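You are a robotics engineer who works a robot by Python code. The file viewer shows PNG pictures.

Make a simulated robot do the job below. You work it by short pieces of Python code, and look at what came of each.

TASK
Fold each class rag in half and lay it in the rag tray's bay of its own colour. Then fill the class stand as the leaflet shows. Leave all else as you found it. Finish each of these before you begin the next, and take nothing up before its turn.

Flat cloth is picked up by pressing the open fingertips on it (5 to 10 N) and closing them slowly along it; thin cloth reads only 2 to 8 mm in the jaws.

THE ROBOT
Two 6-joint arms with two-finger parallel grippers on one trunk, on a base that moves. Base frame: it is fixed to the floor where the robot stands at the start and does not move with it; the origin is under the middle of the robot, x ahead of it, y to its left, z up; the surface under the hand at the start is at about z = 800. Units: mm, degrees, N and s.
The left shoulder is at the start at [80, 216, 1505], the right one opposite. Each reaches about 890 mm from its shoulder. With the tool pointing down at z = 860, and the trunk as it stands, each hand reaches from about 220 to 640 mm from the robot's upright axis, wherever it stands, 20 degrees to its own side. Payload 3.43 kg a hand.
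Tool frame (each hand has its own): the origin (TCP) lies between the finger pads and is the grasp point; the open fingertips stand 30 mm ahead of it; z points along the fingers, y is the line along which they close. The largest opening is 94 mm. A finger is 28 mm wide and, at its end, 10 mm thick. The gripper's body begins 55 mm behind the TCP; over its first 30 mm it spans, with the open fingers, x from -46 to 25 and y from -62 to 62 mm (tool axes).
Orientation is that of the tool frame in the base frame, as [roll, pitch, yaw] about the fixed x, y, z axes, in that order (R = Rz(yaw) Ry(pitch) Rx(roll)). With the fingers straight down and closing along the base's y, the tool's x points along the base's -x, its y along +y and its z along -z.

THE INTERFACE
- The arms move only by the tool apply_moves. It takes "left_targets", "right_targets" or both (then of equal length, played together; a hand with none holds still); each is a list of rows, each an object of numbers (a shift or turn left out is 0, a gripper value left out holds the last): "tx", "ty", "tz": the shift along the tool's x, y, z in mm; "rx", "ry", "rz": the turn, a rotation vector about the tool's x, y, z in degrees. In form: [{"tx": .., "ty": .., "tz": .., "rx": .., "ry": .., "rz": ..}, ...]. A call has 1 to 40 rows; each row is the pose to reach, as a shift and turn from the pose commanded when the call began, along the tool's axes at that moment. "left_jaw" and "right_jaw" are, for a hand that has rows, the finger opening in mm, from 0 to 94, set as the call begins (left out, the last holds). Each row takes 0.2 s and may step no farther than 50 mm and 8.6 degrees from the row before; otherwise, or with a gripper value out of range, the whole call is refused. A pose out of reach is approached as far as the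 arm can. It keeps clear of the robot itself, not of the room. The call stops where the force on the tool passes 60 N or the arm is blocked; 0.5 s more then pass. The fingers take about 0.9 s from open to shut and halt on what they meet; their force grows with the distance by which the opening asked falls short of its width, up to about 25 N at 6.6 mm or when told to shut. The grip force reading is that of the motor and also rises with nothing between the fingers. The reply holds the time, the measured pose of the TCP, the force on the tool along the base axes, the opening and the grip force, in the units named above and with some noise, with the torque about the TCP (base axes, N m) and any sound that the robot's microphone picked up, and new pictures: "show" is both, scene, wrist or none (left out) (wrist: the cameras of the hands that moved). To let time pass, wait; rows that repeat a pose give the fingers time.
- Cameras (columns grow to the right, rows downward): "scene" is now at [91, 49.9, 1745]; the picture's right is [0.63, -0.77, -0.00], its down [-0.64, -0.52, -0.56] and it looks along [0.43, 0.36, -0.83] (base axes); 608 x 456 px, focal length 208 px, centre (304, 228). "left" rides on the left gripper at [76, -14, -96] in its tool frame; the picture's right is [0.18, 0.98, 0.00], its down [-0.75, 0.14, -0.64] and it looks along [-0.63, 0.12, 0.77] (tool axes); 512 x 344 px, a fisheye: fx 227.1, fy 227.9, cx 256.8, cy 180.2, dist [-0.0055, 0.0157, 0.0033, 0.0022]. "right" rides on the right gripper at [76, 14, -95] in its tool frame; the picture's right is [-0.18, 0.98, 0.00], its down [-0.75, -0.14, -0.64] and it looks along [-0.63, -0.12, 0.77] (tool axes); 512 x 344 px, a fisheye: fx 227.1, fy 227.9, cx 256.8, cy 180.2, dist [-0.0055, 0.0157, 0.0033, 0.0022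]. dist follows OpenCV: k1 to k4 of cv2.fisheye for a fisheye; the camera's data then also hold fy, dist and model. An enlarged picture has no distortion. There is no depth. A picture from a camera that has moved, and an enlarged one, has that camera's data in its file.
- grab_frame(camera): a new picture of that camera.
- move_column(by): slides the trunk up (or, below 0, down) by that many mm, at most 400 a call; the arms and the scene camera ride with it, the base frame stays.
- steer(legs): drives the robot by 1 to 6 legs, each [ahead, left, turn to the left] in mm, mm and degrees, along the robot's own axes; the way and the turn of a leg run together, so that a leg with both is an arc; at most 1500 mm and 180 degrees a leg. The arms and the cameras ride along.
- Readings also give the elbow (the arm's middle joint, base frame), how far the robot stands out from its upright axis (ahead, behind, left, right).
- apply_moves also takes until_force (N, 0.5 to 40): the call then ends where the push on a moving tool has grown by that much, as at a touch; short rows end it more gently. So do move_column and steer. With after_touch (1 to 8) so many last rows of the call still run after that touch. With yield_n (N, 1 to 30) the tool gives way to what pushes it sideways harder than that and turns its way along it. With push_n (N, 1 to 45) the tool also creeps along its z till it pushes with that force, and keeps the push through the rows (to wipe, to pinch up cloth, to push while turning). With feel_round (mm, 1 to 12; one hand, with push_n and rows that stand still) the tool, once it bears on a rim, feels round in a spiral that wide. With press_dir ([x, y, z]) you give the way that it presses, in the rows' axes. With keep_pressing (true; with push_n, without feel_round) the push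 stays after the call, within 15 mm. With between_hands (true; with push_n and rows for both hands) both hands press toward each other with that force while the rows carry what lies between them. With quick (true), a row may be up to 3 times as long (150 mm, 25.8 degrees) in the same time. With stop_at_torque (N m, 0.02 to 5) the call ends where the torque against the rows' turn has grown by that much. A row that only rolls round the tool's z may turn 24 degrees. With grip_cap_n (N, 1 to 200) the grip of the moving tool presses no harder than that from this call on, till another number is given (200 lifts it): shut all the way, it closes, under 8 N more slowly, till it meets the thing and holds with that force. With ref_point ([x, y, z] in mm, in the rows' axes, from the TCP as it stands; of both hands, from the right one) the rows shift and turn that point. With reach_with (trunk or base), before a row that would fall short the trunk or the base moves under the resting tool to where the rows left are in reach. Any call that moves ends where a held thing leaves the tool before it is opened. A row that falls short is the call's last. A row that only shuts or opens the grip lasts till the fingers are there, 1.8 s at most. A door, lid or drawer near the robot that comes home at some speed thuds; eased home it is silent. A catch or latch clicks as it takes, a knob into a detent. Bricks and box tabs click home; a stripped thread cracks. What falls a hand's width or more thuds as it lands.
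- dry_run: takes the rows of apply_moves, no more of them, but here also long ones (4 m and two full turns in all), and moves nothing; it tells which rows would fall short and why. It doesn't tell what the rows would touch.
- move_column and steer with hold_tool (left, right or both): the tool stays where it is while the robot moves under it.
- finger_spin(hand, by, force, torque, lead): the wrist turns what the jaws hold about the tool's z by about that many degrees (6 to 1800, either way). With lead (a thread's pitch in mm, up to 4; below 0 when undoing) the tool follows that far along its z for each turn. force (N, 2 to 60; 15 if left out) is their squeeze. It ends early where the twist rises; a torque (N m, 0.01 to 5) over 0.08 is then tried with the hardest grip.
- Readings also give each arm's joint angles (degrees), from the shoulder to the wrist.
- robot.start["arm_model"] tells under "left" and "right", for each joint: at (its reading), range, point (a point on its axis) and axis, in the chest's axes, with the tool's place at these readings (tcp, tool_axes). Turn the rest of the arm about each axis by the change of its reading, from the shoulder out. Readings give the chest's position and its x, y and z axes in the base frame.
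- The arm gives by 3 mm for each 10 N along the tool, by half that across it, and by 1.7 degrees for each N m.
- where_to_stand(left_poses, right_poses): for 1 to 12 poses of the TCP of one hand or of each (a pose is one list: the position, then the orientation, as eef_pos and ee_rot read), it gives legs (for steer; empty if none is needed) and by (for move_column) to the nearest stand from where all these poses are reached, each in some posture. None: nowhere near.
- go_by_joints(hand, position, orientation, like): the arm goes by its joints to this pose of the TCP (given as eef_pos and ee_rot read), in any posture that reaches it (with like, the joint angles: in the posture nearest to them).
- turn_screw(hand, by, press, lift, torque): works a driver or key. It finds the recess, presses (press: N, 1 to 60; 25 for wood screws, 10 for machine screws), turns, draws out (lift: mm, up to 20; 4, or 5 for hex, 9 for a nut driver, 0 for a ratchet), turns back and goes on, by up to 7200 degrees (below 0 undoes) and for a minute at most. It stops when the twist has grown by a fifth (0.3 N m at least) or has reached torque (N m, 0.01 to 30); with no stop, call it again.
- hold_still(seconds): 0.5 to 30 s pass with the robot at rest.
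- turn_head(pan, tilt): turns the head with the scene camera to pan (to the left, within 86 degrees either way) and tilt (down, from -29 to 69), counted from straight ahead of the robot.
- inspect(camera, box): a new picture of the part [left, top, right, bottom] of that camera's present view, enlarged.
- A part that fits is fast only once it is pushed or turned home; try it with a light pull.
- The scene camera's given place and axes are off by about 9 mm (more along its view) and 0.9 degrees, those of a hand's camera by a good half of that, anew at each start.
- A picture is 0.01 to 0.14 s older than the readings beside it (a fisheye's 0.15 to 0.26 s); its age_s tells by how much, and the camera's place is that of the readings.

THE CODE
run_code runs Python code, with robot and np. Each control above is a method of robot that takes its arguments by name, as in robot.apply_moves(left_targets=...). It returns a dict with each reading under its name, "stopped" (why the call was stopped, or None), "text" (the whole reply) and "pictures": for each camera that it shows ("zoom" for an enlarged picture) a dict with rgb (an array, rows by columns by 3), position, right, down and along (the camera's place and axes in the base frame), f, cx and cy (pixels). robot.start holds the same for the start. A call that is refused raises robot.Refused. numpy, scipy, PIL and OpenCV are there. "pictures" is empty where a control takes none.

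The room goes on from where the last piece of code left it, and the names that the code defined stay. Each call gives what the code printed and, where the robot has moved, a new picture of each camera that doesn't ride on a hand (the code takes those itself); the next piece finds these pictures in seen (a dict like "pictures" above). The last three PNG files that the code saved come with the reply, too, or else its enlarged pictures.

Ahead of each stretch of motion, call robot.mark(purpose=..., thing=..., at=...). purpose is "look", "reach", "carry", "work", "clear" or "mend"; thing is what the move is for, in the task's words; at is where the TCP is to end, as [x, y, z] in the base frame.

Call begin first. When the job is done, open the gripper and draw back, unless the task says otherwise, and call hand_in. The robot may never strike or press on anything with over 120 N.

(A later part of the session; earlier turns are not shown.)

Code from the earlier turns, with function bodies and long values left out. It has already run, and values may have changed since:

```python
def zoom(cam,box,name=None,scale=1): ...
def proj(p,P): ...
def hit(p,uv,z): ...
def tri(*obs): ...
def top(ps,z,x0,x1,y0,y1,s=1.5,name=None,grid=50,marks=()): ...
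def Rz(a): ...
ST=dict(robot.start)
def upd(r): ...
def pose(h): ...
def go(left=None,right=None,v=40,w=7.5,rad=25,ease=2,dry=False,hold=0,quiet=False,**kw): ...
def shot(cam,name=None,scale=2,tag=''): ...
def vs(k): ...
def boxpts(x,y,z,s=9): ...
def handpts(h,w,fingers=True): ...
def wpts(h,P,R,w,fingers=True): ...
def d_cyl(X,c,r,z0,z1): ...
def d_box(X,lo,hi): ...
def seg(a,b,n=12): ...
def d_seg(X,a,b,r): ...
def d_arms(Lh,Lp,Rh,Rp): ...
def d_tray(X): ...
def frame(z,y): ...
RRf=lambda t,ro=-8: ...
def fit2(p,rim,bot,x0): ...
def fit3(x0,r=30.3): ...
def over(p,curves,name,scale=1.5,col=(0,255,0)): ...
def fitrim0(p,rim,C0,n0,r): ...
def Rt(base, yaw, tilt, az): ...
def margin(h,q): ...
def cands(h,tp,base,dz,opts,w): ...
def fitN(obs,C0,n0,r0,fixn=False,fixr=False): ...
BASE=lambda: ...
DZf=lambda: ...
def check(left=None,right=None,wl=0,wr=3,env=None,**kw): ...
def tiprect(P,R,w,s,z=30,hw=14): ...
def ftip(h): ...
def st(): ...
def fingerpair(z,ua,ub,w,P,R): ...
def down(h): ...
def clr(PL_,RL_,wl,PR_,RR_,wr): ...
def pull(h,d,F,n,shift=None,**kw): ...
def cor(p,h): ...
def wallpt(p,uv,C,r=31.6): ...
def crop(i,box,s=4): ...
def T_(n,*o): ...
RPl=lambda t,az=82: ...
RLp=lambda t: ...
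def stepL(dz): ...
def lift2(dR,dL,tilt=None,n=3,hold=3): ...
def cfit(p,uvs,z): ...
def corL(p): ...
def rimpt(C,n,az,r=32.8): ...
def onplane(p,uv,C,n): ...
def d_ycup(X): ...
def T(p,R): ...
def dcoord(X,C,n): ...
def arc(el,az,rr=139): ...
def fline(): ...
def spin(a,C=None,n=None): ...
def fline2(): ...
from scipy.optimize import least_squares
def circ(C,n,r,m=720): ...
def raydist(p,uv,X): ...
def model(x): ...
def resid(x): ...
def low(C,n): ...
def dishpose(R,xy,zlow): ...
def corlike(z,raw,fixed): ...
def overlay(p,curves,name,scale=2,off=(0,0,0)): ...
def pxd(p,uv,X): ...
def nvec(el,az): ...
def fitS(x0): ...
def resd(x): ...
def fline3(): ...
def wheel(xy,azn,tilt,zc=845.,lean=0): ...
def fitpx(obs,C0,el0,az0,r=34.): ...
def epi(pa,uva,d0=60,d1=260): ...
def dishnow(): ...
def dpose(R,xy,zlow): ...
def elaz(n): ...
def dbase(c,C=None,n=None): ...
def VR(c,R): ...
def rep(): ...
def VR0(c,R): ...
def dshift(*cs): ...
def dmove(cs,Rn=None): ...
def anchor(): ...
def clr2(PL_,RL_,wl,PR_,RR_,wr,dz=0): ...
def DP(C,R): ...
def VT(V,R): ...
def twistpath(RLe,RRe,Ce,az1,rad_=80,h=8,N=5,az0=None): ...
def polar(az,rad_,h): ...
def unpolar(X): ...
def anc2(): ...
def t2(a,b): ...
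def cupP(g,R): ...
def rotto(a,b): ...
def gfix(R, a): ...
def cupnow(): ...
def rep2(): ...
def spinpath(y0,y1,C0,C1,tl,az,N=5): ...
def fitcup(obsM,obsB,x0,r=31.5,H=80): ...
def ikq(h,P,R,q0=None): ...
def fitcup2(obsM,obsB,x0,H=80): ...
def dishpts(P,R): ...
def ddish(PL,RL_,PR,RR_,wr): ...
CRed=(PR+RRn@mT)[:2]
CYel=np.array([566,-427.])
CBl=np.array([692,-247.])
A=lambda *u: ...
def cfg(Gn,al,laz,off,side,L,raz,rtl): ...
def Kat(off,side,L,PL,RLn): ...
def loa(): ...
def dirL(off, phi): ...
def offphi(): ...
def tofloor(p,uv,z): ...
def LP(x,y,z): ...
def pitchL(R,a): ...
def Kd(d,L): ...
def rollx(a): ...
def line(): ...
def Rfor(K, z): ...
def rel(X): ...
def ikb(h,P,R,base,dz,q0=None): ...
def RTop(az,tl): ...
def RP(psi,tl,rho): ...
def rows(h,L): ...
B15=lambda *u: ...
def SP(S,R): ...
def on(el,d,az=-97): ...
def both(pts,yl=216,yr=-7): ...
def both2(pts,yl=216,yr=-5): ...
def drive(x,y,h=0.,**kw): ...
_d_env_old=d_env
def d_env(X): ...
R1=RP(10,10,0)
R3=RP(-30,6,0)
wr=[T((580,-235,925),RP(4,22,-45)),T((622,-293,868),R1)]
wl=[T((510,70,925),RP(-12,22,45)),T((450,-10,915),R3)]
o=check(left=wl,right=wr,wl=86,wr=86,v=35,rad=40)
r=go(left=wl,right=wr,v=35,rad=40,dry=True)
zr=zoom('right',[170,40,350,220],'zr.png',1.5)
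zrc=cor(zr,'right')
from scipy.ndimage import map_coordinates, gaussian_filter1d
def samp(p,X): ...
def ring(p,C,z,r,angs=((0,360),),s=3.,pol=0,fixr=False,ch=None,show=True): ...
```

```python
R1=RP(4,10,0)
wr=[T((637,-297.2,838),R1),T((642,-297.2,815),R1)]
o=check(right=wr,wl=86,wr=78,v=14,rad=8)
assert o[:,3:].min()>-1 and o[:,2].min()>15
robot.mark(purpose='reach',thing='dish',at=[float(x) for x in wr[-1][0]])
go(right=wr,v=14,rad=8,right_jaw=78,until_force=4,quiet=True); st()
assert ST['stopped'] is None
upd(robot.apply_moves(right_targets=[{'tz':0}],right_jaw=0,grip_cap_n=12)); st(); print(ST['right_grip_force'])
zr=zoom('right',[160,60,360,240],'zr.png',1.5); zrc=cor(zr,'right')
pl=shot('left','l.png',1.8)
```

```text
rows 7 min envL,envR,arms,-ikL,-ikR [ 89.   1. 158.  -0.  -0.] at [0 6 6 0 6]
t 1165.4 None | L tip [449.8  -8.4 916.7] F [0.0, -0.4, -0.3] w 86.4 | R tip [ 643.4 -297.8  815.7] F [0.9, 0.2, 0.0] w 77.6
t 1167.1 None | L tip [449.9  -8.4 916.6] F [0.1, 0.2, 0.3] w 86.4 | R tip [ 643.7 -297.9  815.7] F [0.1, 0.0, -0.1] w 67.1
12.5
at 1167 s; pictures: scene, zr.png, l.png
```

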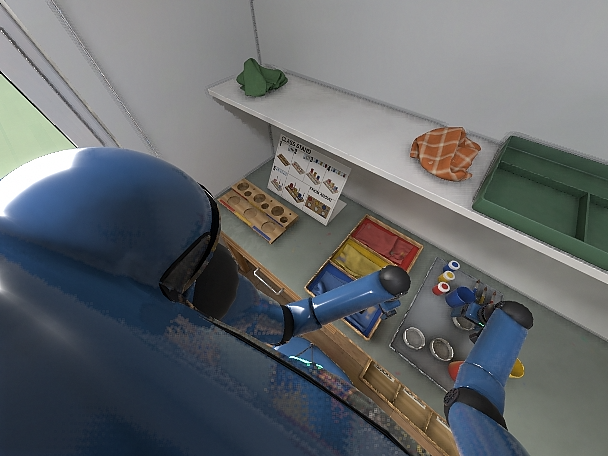

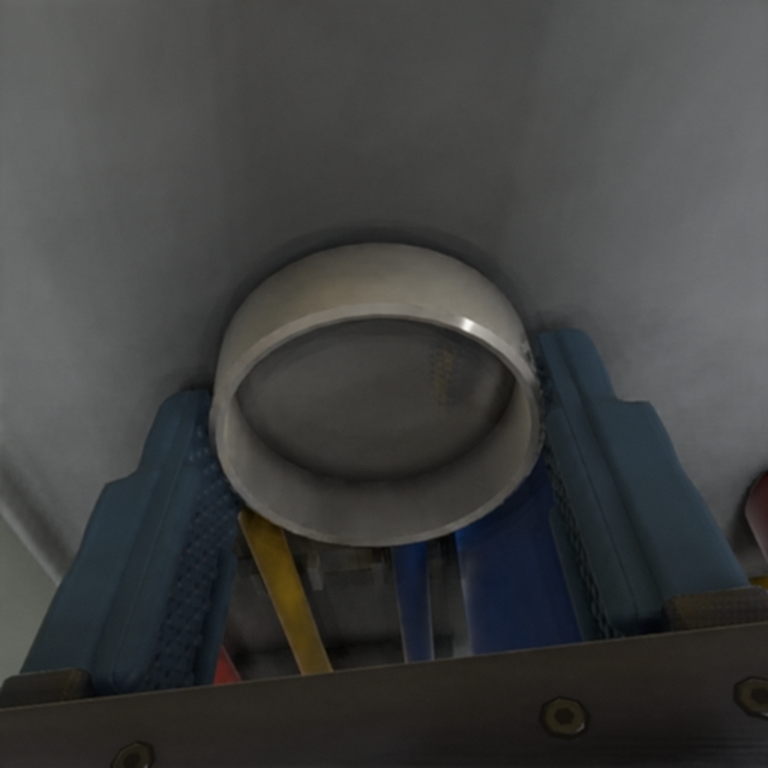

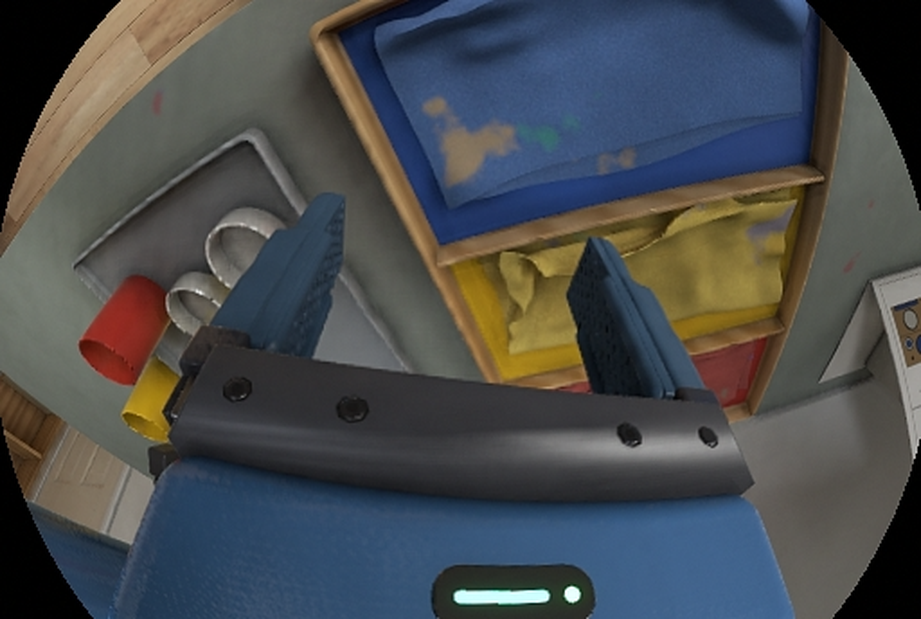

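```python
def ringz(p,C,z,r,angs,pol,s=3.,dz=2.):
    """find the plane z at which the ring has radius r"""
    a=ring(p,C,z,r,angs,s=s,pol=pol,show=False)
    for i in range(2):
        z=p['position'][2]-(p['position'][2]-z)*r/a[2]; C=p['position'][:2]+(a[:2]-p['position'][:2])*r/a[2]
        a=ring(p,C,z,r,angs,s=1.5,pol=pol,show=(i==1))
    return np.r_[a[:2],z]
c1=ringz(zrc,(646.7,-297.4),823,33.8,((-70,70),),-1); c2=ringz(zrc,(646.7,-297.4),803,33.8,((120,240),),-1)
c3=ring(zrc,c1,c1[2],31.4,((100,260),),pol=1); c4=ring(zrc,c1,c1[2],33.8,((-70,70),(130,230)),pol=-1,s=1.)
print(c1,c2)
P,R=pose('right'); IN={}
```

```text
ring z 819.478978983437 C [ 649.1 -297.3] r 33.8 n 47 med 0.1 inl 0.98
ring z 801.4998468957357 C [ 647.6 -297.3] r 33.81 n 40 med 0.01 inl 1.0
ring z 819.478978983437 C [ 648.  -296.8] r 30.97 n 53 med 0.17 inl 0.87
ring z 819.478978983437 C [ 648.7 -297.4] r 34.16 n 72 med 0.1 inl 0.99
[ 649.1 -297.3  819.5] [ 647.6 -297.3  801.5]
at 1167 s; pictures: none, as the robot has not moved
```

```python
c=ring(zrc,c2,804.5,33.2,((120,240),),pol=-1,s=4)
P,R=pose('right'); IN['right']=(R.T@(np.r_[c[:2],804.5]-P),R.T@np.array([0,0,1.]),c[2]); print(IN)
R3=RP(-35,8,0)
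wr=[T((636,-301,845),R1),T((618,-320,910),R1),T((600,-375,945),RP(-5,10,0))]
wl=[T((451,-30,915),R3),T((454,-90,905),R3),T((457,-176,872),R3)]
o=check(left=wl,right=wr,wl=86,wr=67,v=28,rad=20)
assert o[:,3:].min()>-1 and o[:,2].min()>15
r=go(left=wl,right=wr,v=28,rad=20,dry=True); assert 'every row' in r['text']
robot.mark(purpose='reach',thing='dish',at=[float(x) for x in wl[-1][0]])
go(left=wl,right=wr,v=28,rad=20)
zl=zoom('left',[170,40,350,220],'zl.png',1.5); zlc=cor(zl,'left')
top([zlc],825,400,540,-250,-110,5,'top.png',10)
```

```text
ring z 804.5 C [ 645.1 -297.1] r 33.0 n 40 med 0.01 inl 1.0
{'right': (array([ 0.5,  0.7, 41.3]), array([-0.2, -0. , -1. ]), np.float64(33.00416616160206))}
rows 9 min envL,envR,arms,-ikL,-ikR [66.  2. 64. -0. -0.] at [8 0 8 0 2]
dry 9 rows: every row is in reach
t 1169.3 stopped: None chest [  38.9   -2.3 1422.6]
  left [ 455.5 -175.3  899.4] [179.9   7.9 145.1] F [ 0.5 -0.2  0.3] w 86.4 g 0.1 q [-50.  21.  76.  -2. -90.  15.]
  right [ 594.  -372.3  972.9] [-179.9    9.8  174.9] F [ 0.  -0.4 -1.2] w 67.1 g 12.2 q [  19.   20.   92.    2. -102.  -13.]
  > left joints allow a turn about the tool's z of: [180.0, -150.0]
  > right joints allow a turn about the tool's z of: [180.0, -150.0]
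at 1169 s; pictures: scene, zl.png, top.png
```

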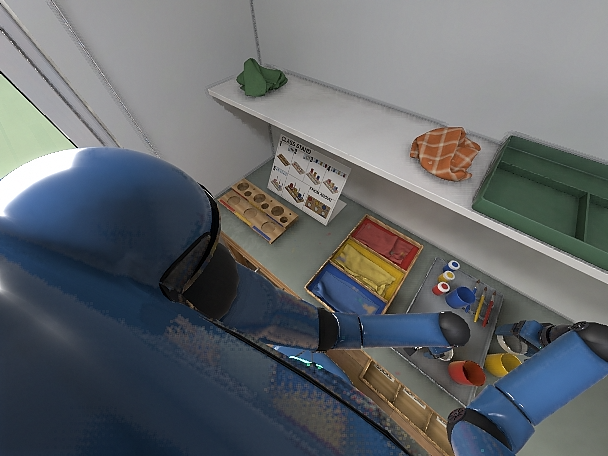

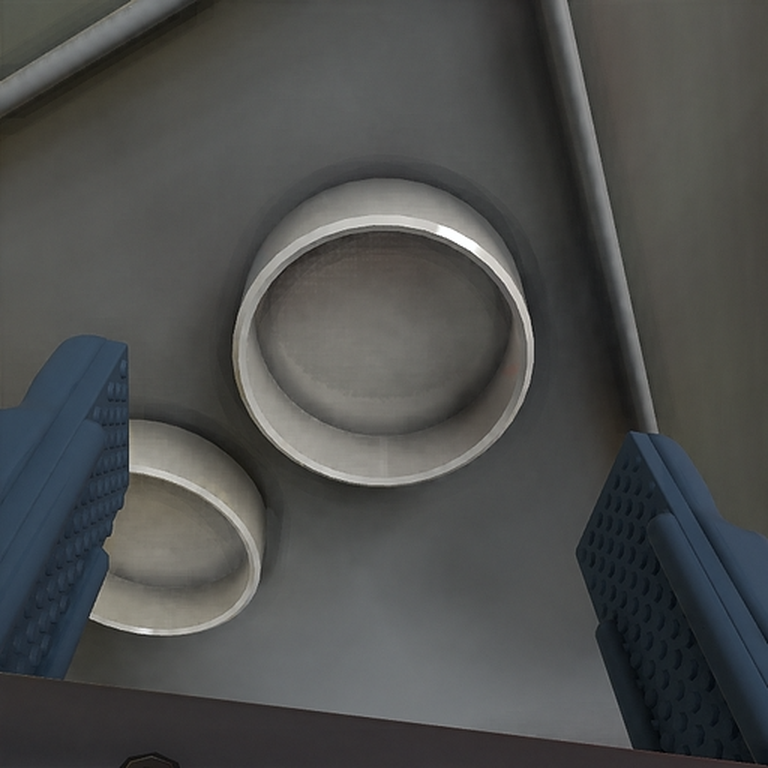

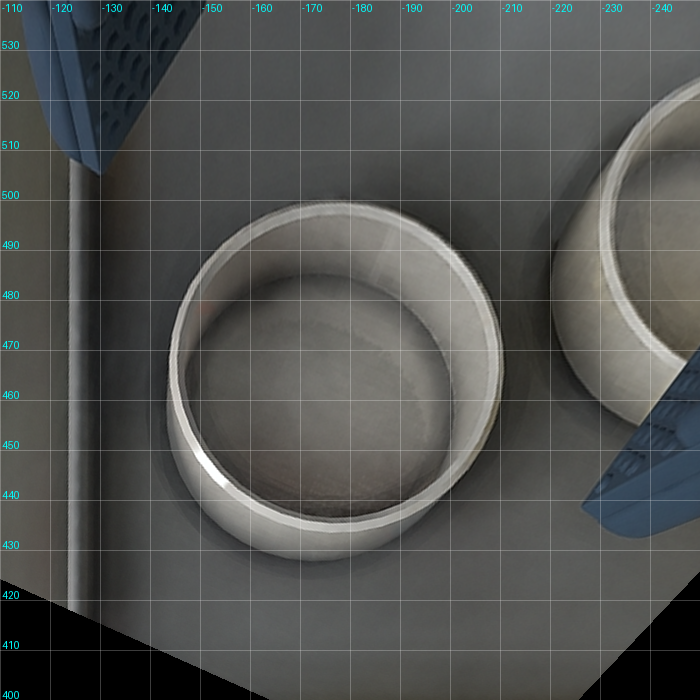

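```python
c=ring(zlc,(466.7,-177),825,33.2,((-120,80),),pol=-1)
R3=RP(-42,8,0); f=np.array([np.cos(np.radians(-42)),np.sin(np.radians(-42)),0])
g=np.r_[c[:2],815]-f*1.5
wl=[T(g-f*3+np.array([0,0,22]),R3),T(g,R3)]
o=check(left=wl,wl=76,wr=67,v=14,rad=8)
assert o[:,3:].min()>-1 and o[:,2].min()>15
robot.mark(purpose='reach',thing='dish',at=[float(x) for x in wl[-1][0]])
go(left=wl,v=14,rad=8,left_jaw=77,until_force=4,quiet=True); st()
assert ST['stopped'] is None
upd(robot.apply_moves(left_targets=[{'tz':0}],left_jaw=0,grip_cap_n=12)); st(); print(ST['left_grip_force'])
zl=zoom('left',[160,60,360,240],'zl.png',1.5); zlc=cor(zl,'left')
c1=ring(zlc,c,825,33.2,((-100,20),),pol=-1); c=ring(zlc,c,804.5,33.2,((80,200),),pol=-1,s=4)
P,R=pose('left'); IN['left']=(R.T@(np.r_[c[:2],804.5]-P),R.T@np.array([0,0,1.]),c[2]); print(IN['left'])
```

```text
ring z 825 C [ 466.2 -177.1] r 33.46 n 67 med 0.15 inl 0.96
rows 6 min envL,envR,arms,-ikL,-ikR [ 9. 57. 64. -0. -0.] at [5 0 0 1 0]
t 1172.0 None | L tip [ 464.1 -173.9  816.4] F [0.7, -1.4, 0.1] w 77.2 | R tip [ 599.4 -372.9  943.7] F [0.4, 0.5, -0.6] w 67.1
t 1173.2 None | L tip [ 464.3 -173.7  816.1] F [0.5, 0.3, -0.2] w 66.9 | R tip [ 599.4 -372.8  943.8] F [0.9, 0.4, -0.4] w 67.1
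11.6
ring z 825 C [ 468.1 -175.1] r 33.19 n 40 med 0.09 inl 0.98
ring z 804.5 C [ 469.3 -175.8] r 33.41 n 40 med 0.01 inl 1.0
(array([-3.4,  1.8, 42.2]), array([-0.1, -0. , -1. ]), np.float64(33.40884414102918))
at 1173 s; pictures: scene, zl.png
```

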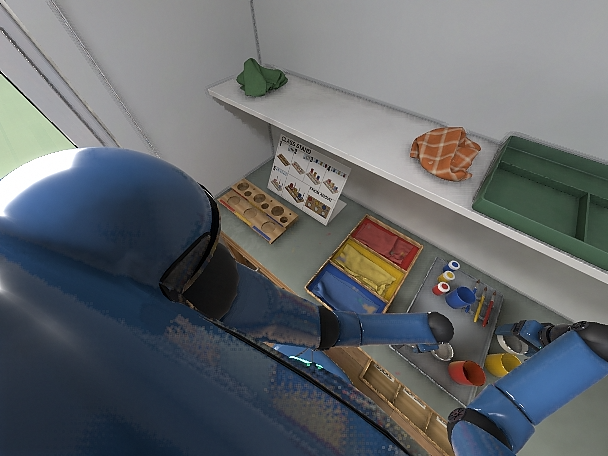

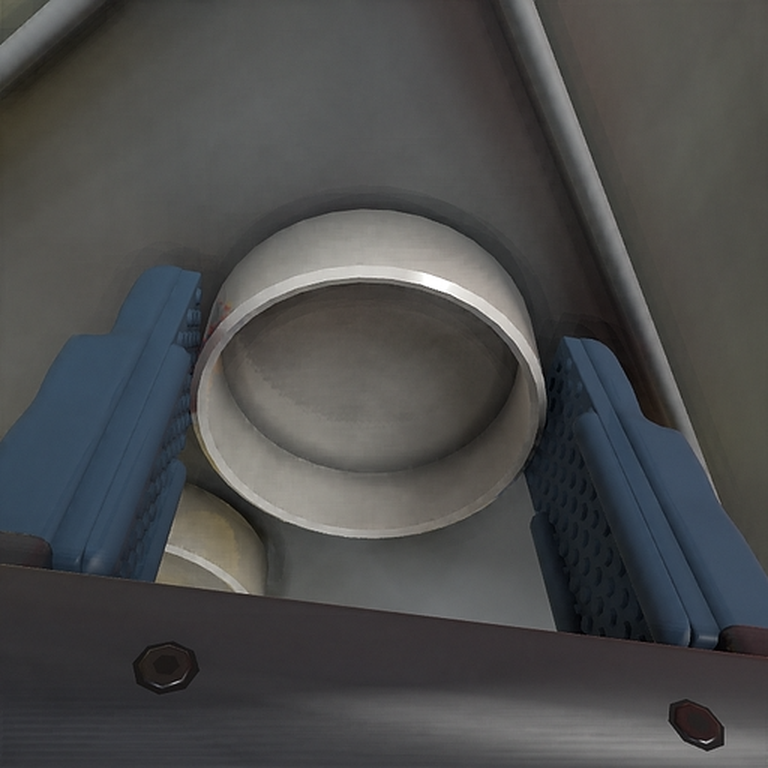

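```python
wl=[T((464,-172,860),R3),T((470,-60,905),RP(-28,8,0)),T((480,170,905),RP(-5,8,0)),T((470,385,900),RP(15,8,0))]
wr=[T((597,-365,945),RP(-5,10,0)),T((575,-290,935),RP(0,10,0)),T((520,-90,915),RP(10,10,0)),T((470,120,900),RP(20,10,0))]
o=check(left=wl,right=wr,wl=67,wr=67,v=42,rad=45)
assert o[:,3:].min()>-1 and o[:,2].min()>15 and o[1:,:2].min()>10
r=go(left=wl,right=wr,v=42,rad=45,dry=True); assert 'every row' in r['text']
robot.mark(purpose='carry',thing='dish',at=[470.,785.,930.])
go(left=wl,right=wr,v=42,rad=45)
assert abs(ST['left_gripper_width']-67)<1 and abs(ST['right_gripper_width']-67)<1
r=drive(40,410,0)
```

```text
rows 17 min envL,envR,arms,-ikL,-ikR [23. 56. 79. -0. -0.] at [ 0  0  1 13  1]
dry 17 rows: every row is in reach
t 1177.1 stopped: None chest [  38.8   -1.9 1422.6]
  left [463.3 381.3 928.6] [ 179.9    8.2 -165. ] F [ 0.5  0.8 -1.2] w 66.9 g 12.3 q [  27.    1.  109.    2. -101.  -11.]
  right [467.7 117.5 929.3] [-179.9   10.1 -159.9] F [ 1.  -0.5 -1.3] w 67.1 g 11.8 q [-46.  16.  90.  -5. -96.  25.]
  > left joints allow a turn about the tool's z of: [160.0, -180.0]
  > right joints allow a turn about the tool's z of: [140.0, -190.0]
base [38.5, 416.2, 0.8] chest [34.4, 420.0, 1421.8] stopped None t 1180.0 stands out [466.0, 375.0, 435.0, 353.0]
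at 1180 s; pictures: scene
```

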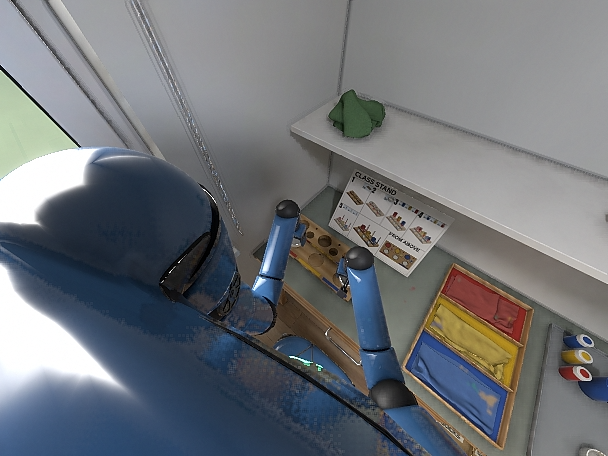

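```python
r=robot.grab_frame(camera='left'); print([k for k in r]); print(r['text'][:300])
print(pose('left')[0]+pose('left')[1]@np.array([76,-14,-96.]),r['pictures']['left']['position'])
pl=shot('left','l.png',1.8);pr=shot('right','r.png',1.8)
zs=zoom('scene',[250,170,400,330],'zs.png',2)
```

```text
['stopped', 'text', 'taken', 'pictures']
taken
[ 374.5  769.3 1011.2] [ 373.1  768.6 1013.1]
at 1180 s; pictures: l.png, r.png, zs.png
```

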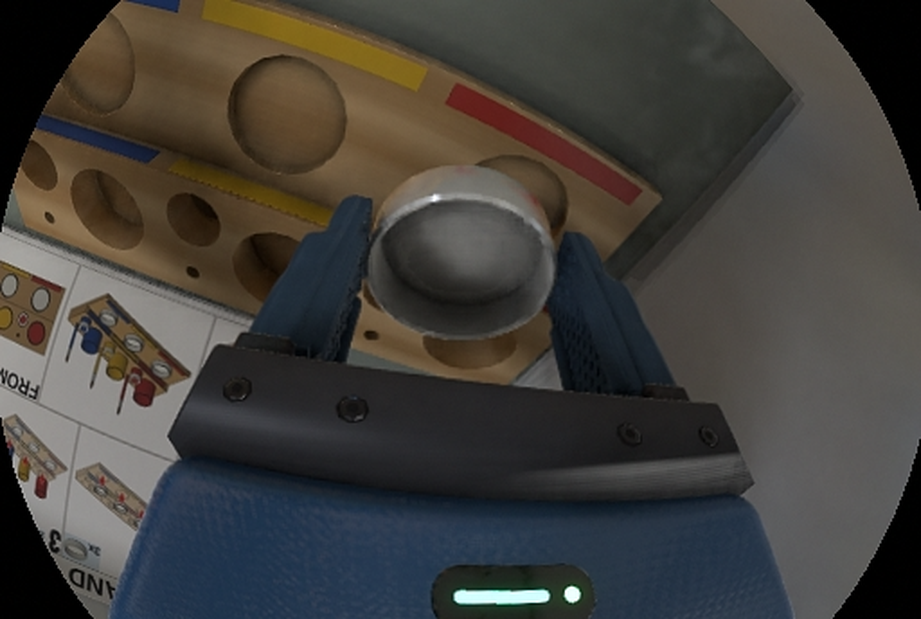

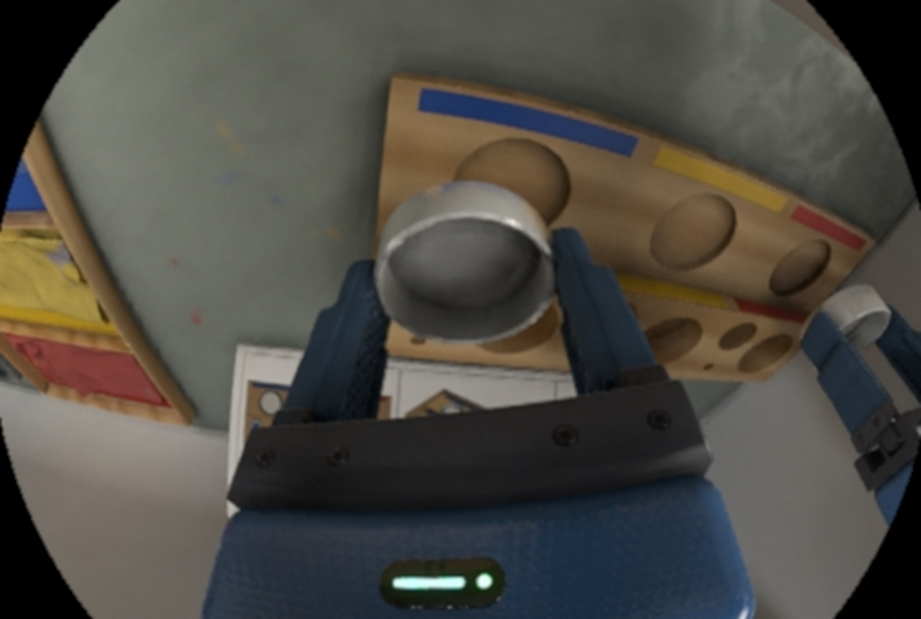

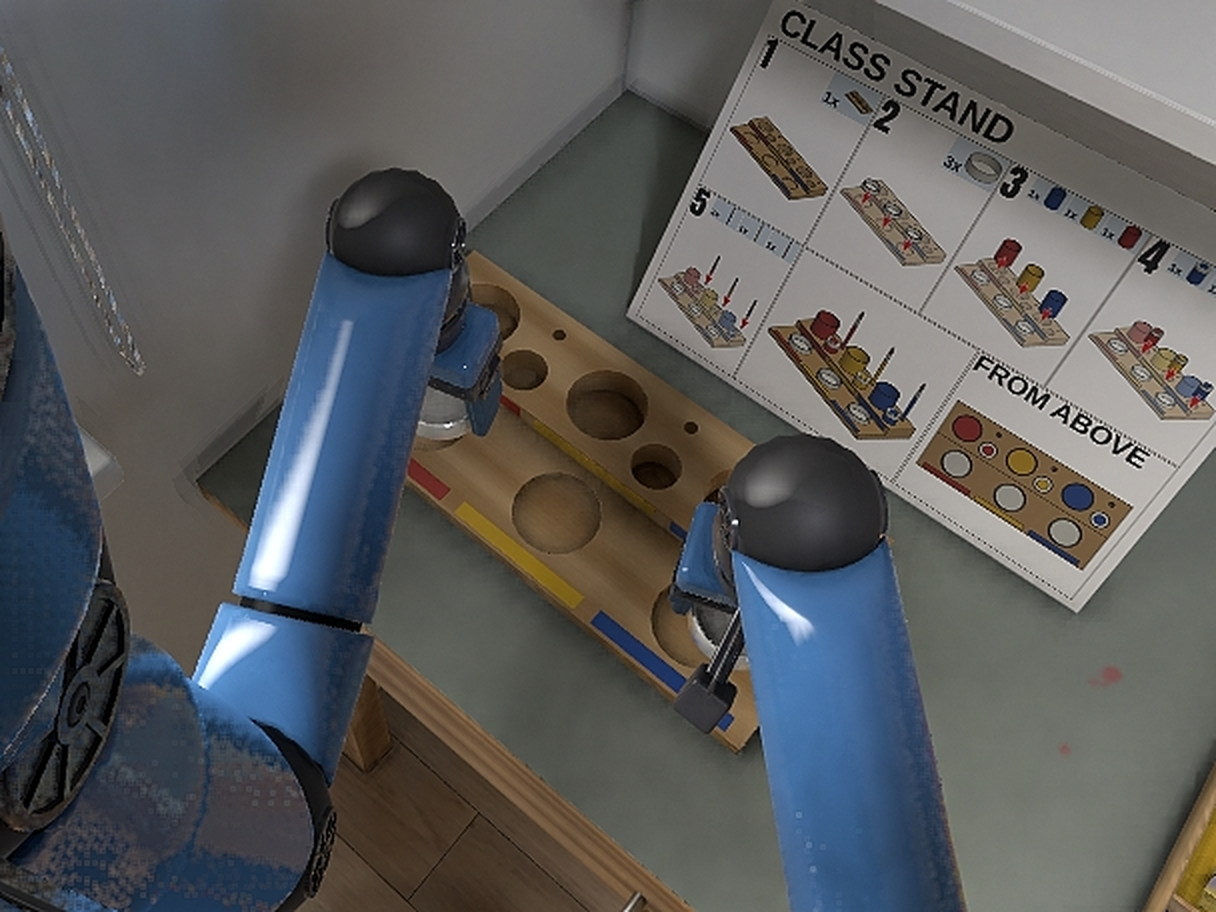

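```python
zlA=cor(zoom('left',[60,0,250,190],'zl.png',2),'left')
zrA=cor(zoom('right',[330,60,480,220],'zr.png',2),'right')
```

```text
at 1180 s; pictures: zl.png, zr.png
```

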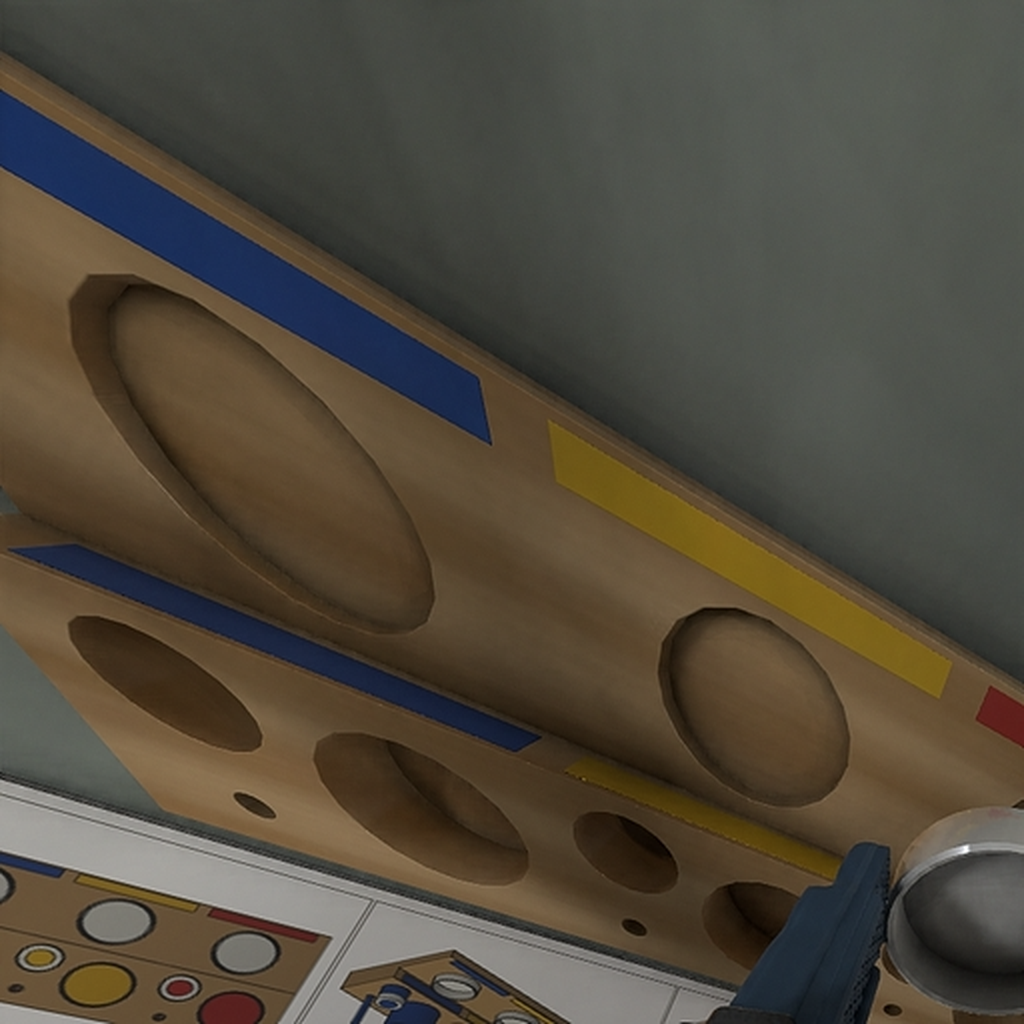

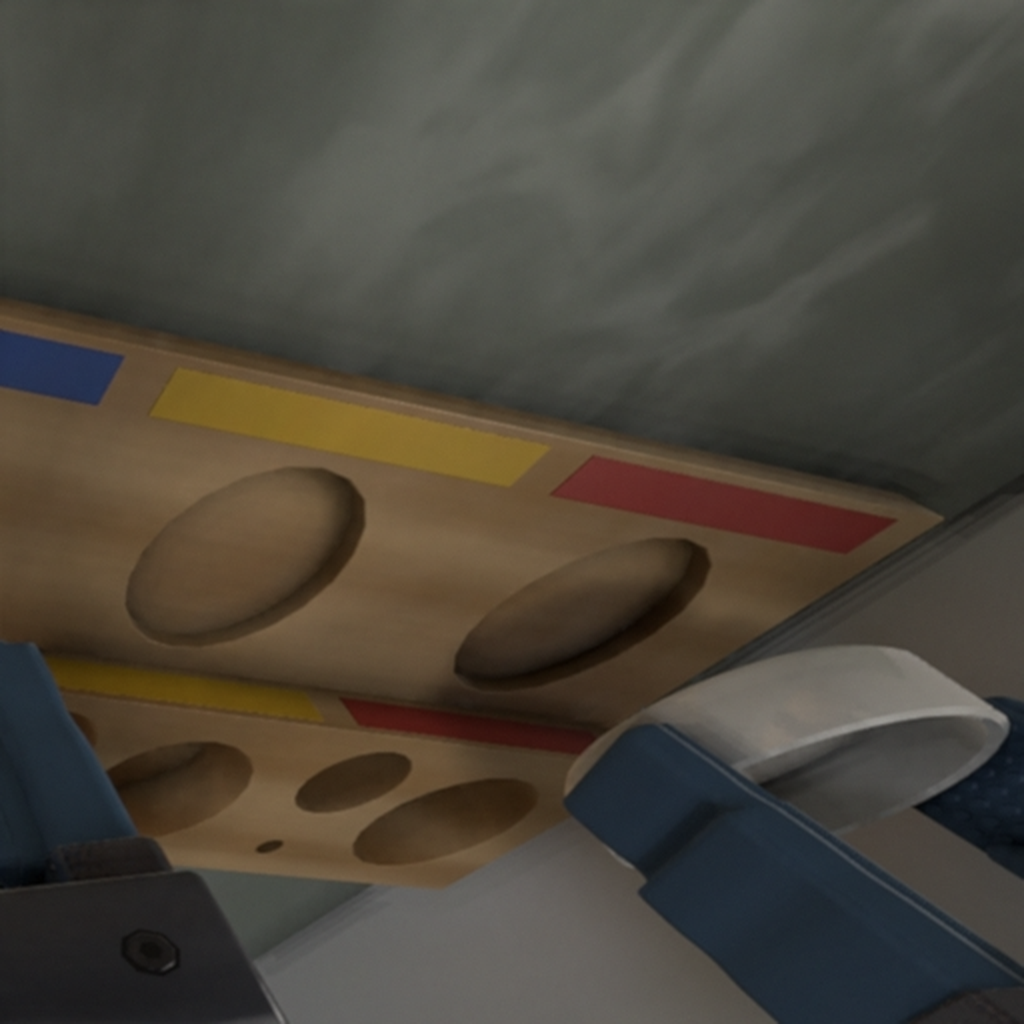

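```python
B2=lambda *u: np.array(u)/2.
for a,b in (((480,378),(124,355)),((492,445),(100,404)),((548,419),(178,367)),((556,484),(150,415)),((952,659),(550,447)),((941,698),(510,487)),((989,686),(594,456)),((976,718),(551,495)),((893,1010),(269,847))):
    print(tri((zlA,B2(*a)),(zrA,B2(*b))))
plc=cor(pl,'left'); prc=cor(pr,'right')
top([plc],816,400,650,480,960,2.2,'t1.png',50); top([prc],816,400,650,480,960,2.2,'t2.png',50)
print('wall',hit(plc,A(790,90),800),hit(plc,A(640,262),800),hit(prc,A(905,212),800))
```

```text
(array([427.4, 635.4, 812.4]), [2.282723531443624, 2.282723531443752])
(array([439.9, 635.4, 813.3]), [2.0681172070734597, 2.0681172070736507])
(array([427.6, 650.6, 812.9]), [2.3330564756759755, 2.3330564756758534])
(array([440.6, 650.4, 813.3]), [1.9068689398619738, 1.9068689398618761])
(array([429.8, 770. , 812.2]), [3.016812743091787, 3.0168127430917266])
(array([442.8, 770.8, 811.7]), [2.736726699076411, 2.736726699076557])
(array([430.6, 785.3, 812.4]), [2.3541138396668835, 2.3541138396670513])
(array([442.9, 785.4, 812. ]), [2.7124177427591003, 2.712417742758967])
(array([603.6, 804.1, 831.3]), [1.7428202396106907, 1.742820239610678])
wall [323.7 947.2 800. ] [477.2 949.1 800. ] [394.9 951.  800. ]
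at 1180 s; pictures: t1.png, t2.png
```

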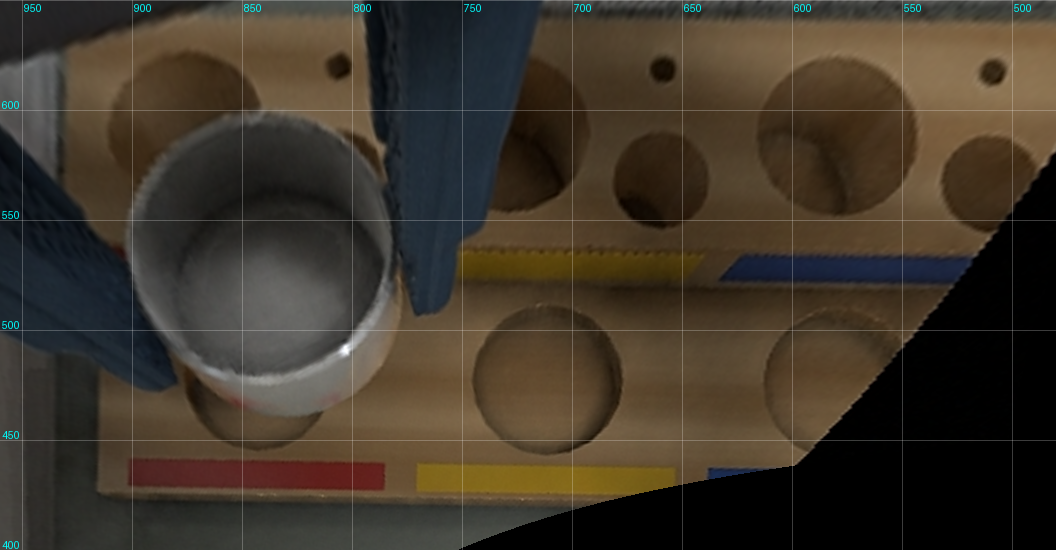

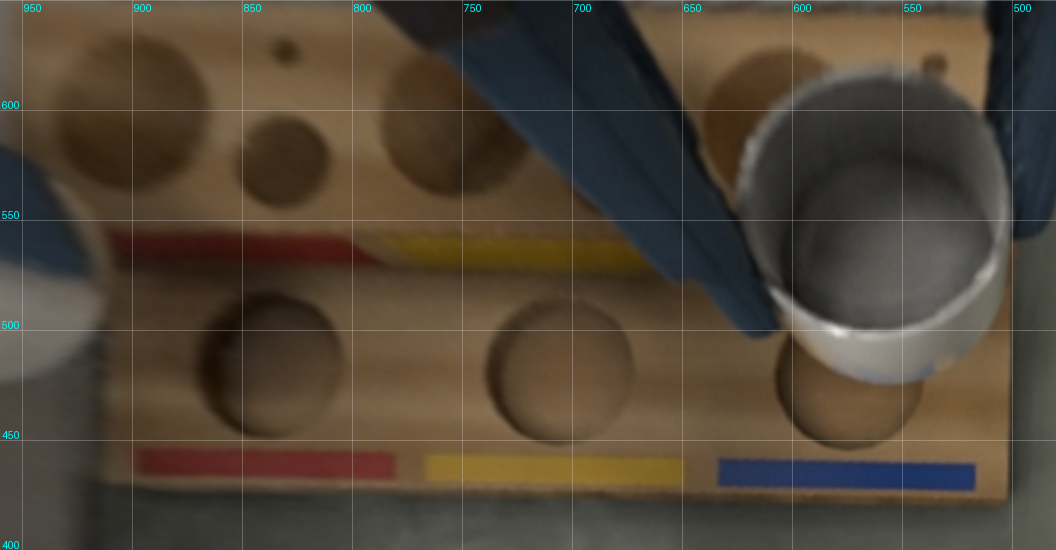

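```python
ZF=812.3; ZB=832.
yl_=ring(zlA,(479,710),ZF,34.3,pol=1,s=5); bl_=ring(zlA,(477,576),ZF,34.3,pol=1,s=6)
yr_=ring(zrA,(484,708),ZF,34.3,pol=1,s=5); rr_=ring(zrA,(486,843),ZF,34.3,pol=1,s=6)
zl=cor(zoom('left',[220,50,350,180],'zl.png',1.5),'left'); zr=cor(zoom('right',[220,50,350,180],'zr.png',1.5),'right')
HL1=ring(zl,(482,844),ZF,34.4,((105,205),),pol=1,s=5,fixr=True); ring(zl,HL1,ZF,34.4,((105,205),),pol=1,s=2)
HR1=ring(zr,(481,575),ZF,34.4,((95,235),),pol=1,s=5,fixr=True); ring(zr,HR1,ZF,34.4,((95,235),),pol=1,s=2)
def cpts(C,z,r,n=90): a=np.linspace(0,2*np.pi,n); return np.c_[C[0]+r*np.cos(a),C[1]+r*np.sin(a),np.full(n,z)]
overlay(zl,[(cpts(HL1,ZF,34.4),'cyan')],'zl.png',1.5); overlay(zr,[(cpts(HR1,ZF,34.4),'cyan')],'zr.png',1.5)
camL1=zl['position'].copy(); camR1=zr['position'].copy()
```

```text
ring z 812.3 C [479. 710.] r 34.71 n 120 med 0.1 inl 0.99
ring z 812.3 C [476.9 574.4] r 34.96 n 119 med 0.1 inl 0.99
ring z 812.3 C [483.7 709.3] r 34.44 n 120 med 0.11 inl 0.99
ring z 812.3 C [486.3 843.5] r 34.38 n 119 med 0.21 inl 0.88
ring z 812.3 C [481.1 844.1] r 34.4 n 34 med 0.1 inl 1.0
ring z 812.3 C [481.2 844.1] r 34.48 n 34 med 0.1 inl 1.0
ring z 812.3 C [481.1 575.3] r 34.4 n 47 med 0.11 inl 0.98
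ring z 812.3 C [481.5 575.1] r 34.74 n 47 med 0.1 inl 1.0
at 1180 s; pictures: zl.png, zr.png
```

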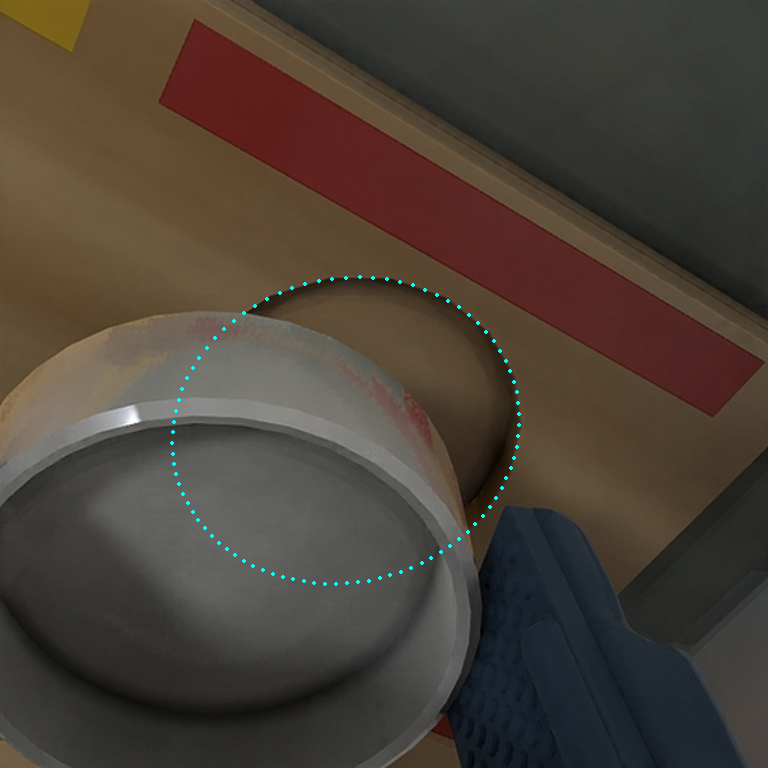

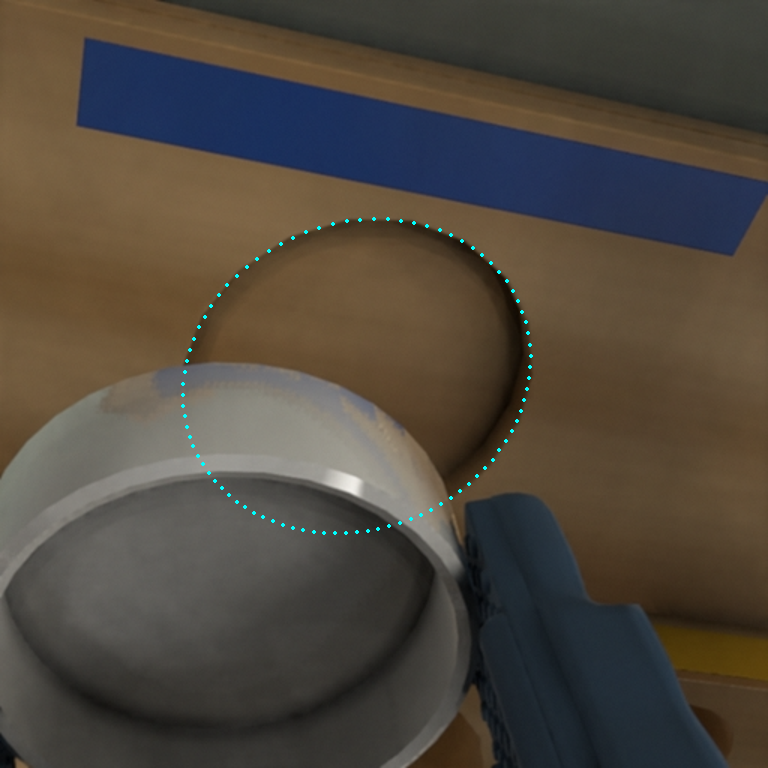

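```python
def OP(h,B,R): return (np.array(B,float)-R@IN[h][0],R)
_d_env2=d_env
def d_env(X):
    return min(_d_env_old(X),d_box(X,(422,500,800),(530,917,813)),d_box(X,(525,500,800),(627,917,833)),d_box(X,(660,340,800),(800,765,1120)),946-X[:,1].max(),895-X[:,0].max())
RLp=RP(18,8,0); RRp=RP(20,10,0)
wl=[OP('left',(476,832,868),RLp),OP('left',(HL1[0]+2,HL1[1],834),RLp)]
wr=[OP('right',(480,568,868),RRp),OP('right',(HR1[0]+2,HR1[1],834),RRp)]
o=check(left=wl,right=wr,wl=67,wr=67,v=20,rad=20)
assert o[:,3:].min()>-1 and o[:,2].min()>15 and o[:,:2].min()>10
robot.mark(purpose='carry',thing='dish',at=[float(x) for x in OP('left',(HL1[0],HL1[1],806.3),RLp)[0]])
go(left=wl,right=wr,v=20,rad=20)
def look(h,box=(160,60,360,240)): 
    p=cor(zoom(h,list(box)),h); p['tool']=pose(h); return p
zl=look('left'); zr=look('right')
HL2=ring(zl,HL1,ZF,34.5,((155,240),),pol=1,s=2.5,fixr=True); HR2=ring(zr,HR1,ZF,34.5,((160,245),),pol=1,s=2.5,fixr=True)
for h,z,H in (('left',zl,HL2),('right',zr,HR2)):
    P,R=pose(h); B=P+R@IN[h][0]; c=ring(z,B,B[2],IN[h][2],((140,260),),pol=-1,s=1.5,fixr=True); print(h,'dish',B,'seen',c[:2]-B[:2],'up',R@IN[h][1])
    overlay(z,[(cpts(H,ZF,34.5),'cyan'),(cpts(c,B[2],c[2]),'red')],h+'.png',1.5)
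```

```text
rows 6 min envL,envR,arms,-ikL,-ikR [ 24.  21. 132.  -0.  -0.] at [5 5 2 2 1]
t 1182.1 stopped: None chest [  35.8  416.6 1422.6]
  left [473.3 839.3 875.9] [-179.8    8.1 -162. ] F [-0.3 -0.3 -1. ] w 66.9 g 12.1 q [ 30.   5.  95.   2. -92. -12.]
  right [473.9 571.3 877.2] [ 179.6   10.1 -160.1] F [0.1 0.2 0.2] w 67.1 g 12.1 q [-47.  21.  73.  -4. -85.  28.]
  > left joints allow a turn about the tool's z of: [160.0, -180.0]
  > right joints allow a turn about the tool's z of: [140.0, -200.0]
ring z 812.3 C [481.1 841.7] r 34.5 n 29 med 0.09 inl 1.0
ring z 812.3 C [479.6 571.7] r 34.5 n 29 med 0.1 inl 1.0
ring z 834.5807821963832 C [482.6 841.7] r 33.41 n 40 med 0.09 inl 1.0
left dish [481.6 843.8 834.6] seen [ 1. -2.] up [0. 0. 1.]
ring z 836.4407953868206 C [478.  572.9] r 33.0 n 40 med 0.1 inl 1.0
right dish [479.9 574.6 836.4] seen [-1.9 -1.6] up [-0. -0.  1.]
at 1182 s; pictures: scene, left.png, right.png
```

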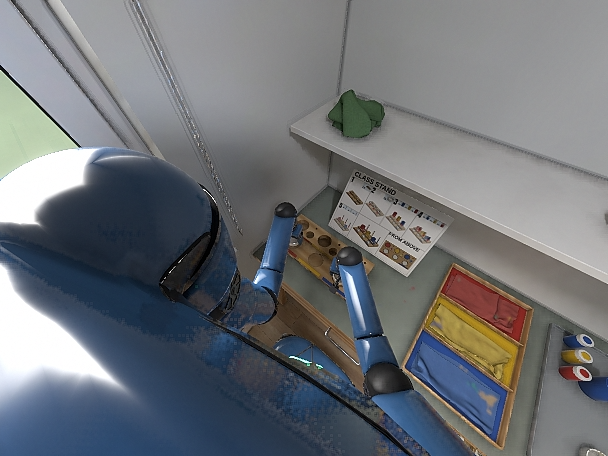

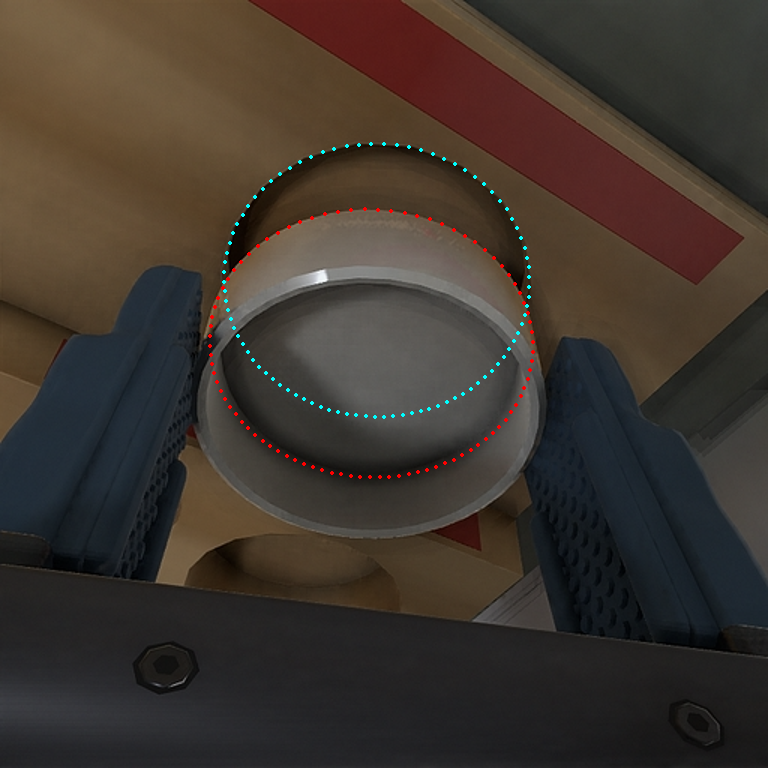

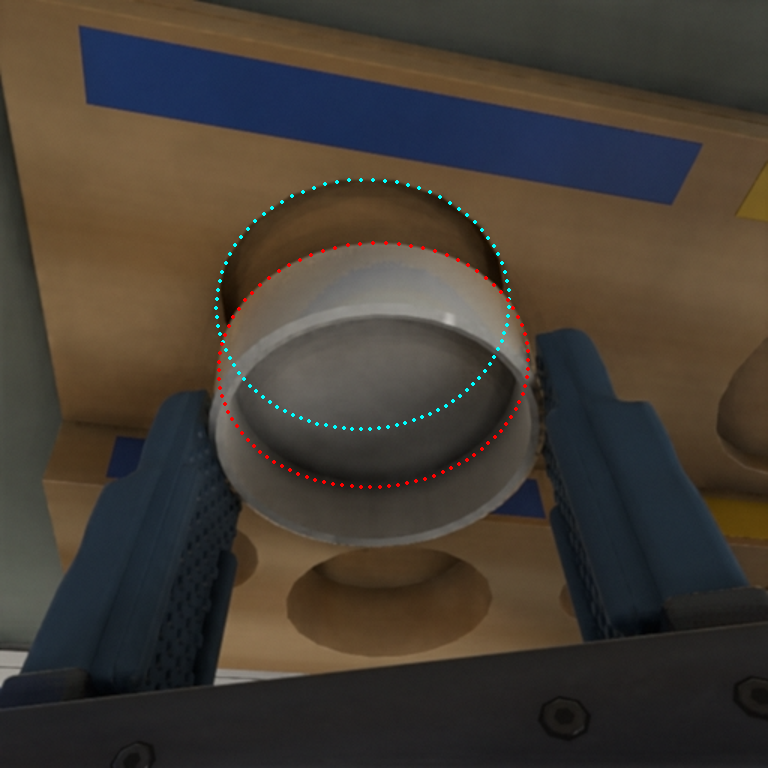

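```python
def rel(h,H0,zH,rH,aH,rB,aB,n=2,polB=-1,box=(160,60,360,240),sH=3.,sB=2.,name=None,chB=None):
    """offset hole - held thing, both from the same picture"""
    out=[]
    for i in range(n):
        z=look(h,box); P,R=pose(h); B=P+R@IN[h][0]
        H=ring(z,H0,zH,rH,aH,pol=1,s=sH,fixr=True,show=False)
        c=ring(z,B,B[2],rB,aB,pol=polB,s=sB,fixr=True,show=False,ch=chB)
        out.append(np.r_[H[:2]-c[:2],H[:2],c[:2],z['position'][2]])
    out=np.array(out); print(h,'offset',out[:,:2].round(2).tolist(),'hole',out[:,2:4].mean(0).round(1),'held',out[:,4:6].mean(0).round(1),'B',B.round(1),'camz',out[:,6].round(1))
    overlay(z,[(cpts(H,zH,rH),'cyan'),(cpts(c,B[2],rB),'red')],name or h+'.png',1.5)
    return out[:,:2].mean(0)
dL=rel('left',HL2,ZF,34.5,((145,250),),33.4,((140,260),),n=3)
dR=rel('right',HR2,ZF,34.5,((150,255),),33.0,((140,260),),n=3)
```

```text
left offset [[-1.45, 0.06], [-1.45, 0.05], [-1.44, 0.05]] hole [481.1 841.7] held [482.6 841.7] B [481.6 843.8 834.6] camz [959.9 959.9 959.9]
right offset [[1.59, -1.22], [1.59, -1.23], [1.59, -1.23]] hole [479.6 571.7] held [478.  572.9] B [479.9 574.6 836.4] camz [958.9 958.9 958.9]
at 1182 s; pictures: left.png, right.png
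```

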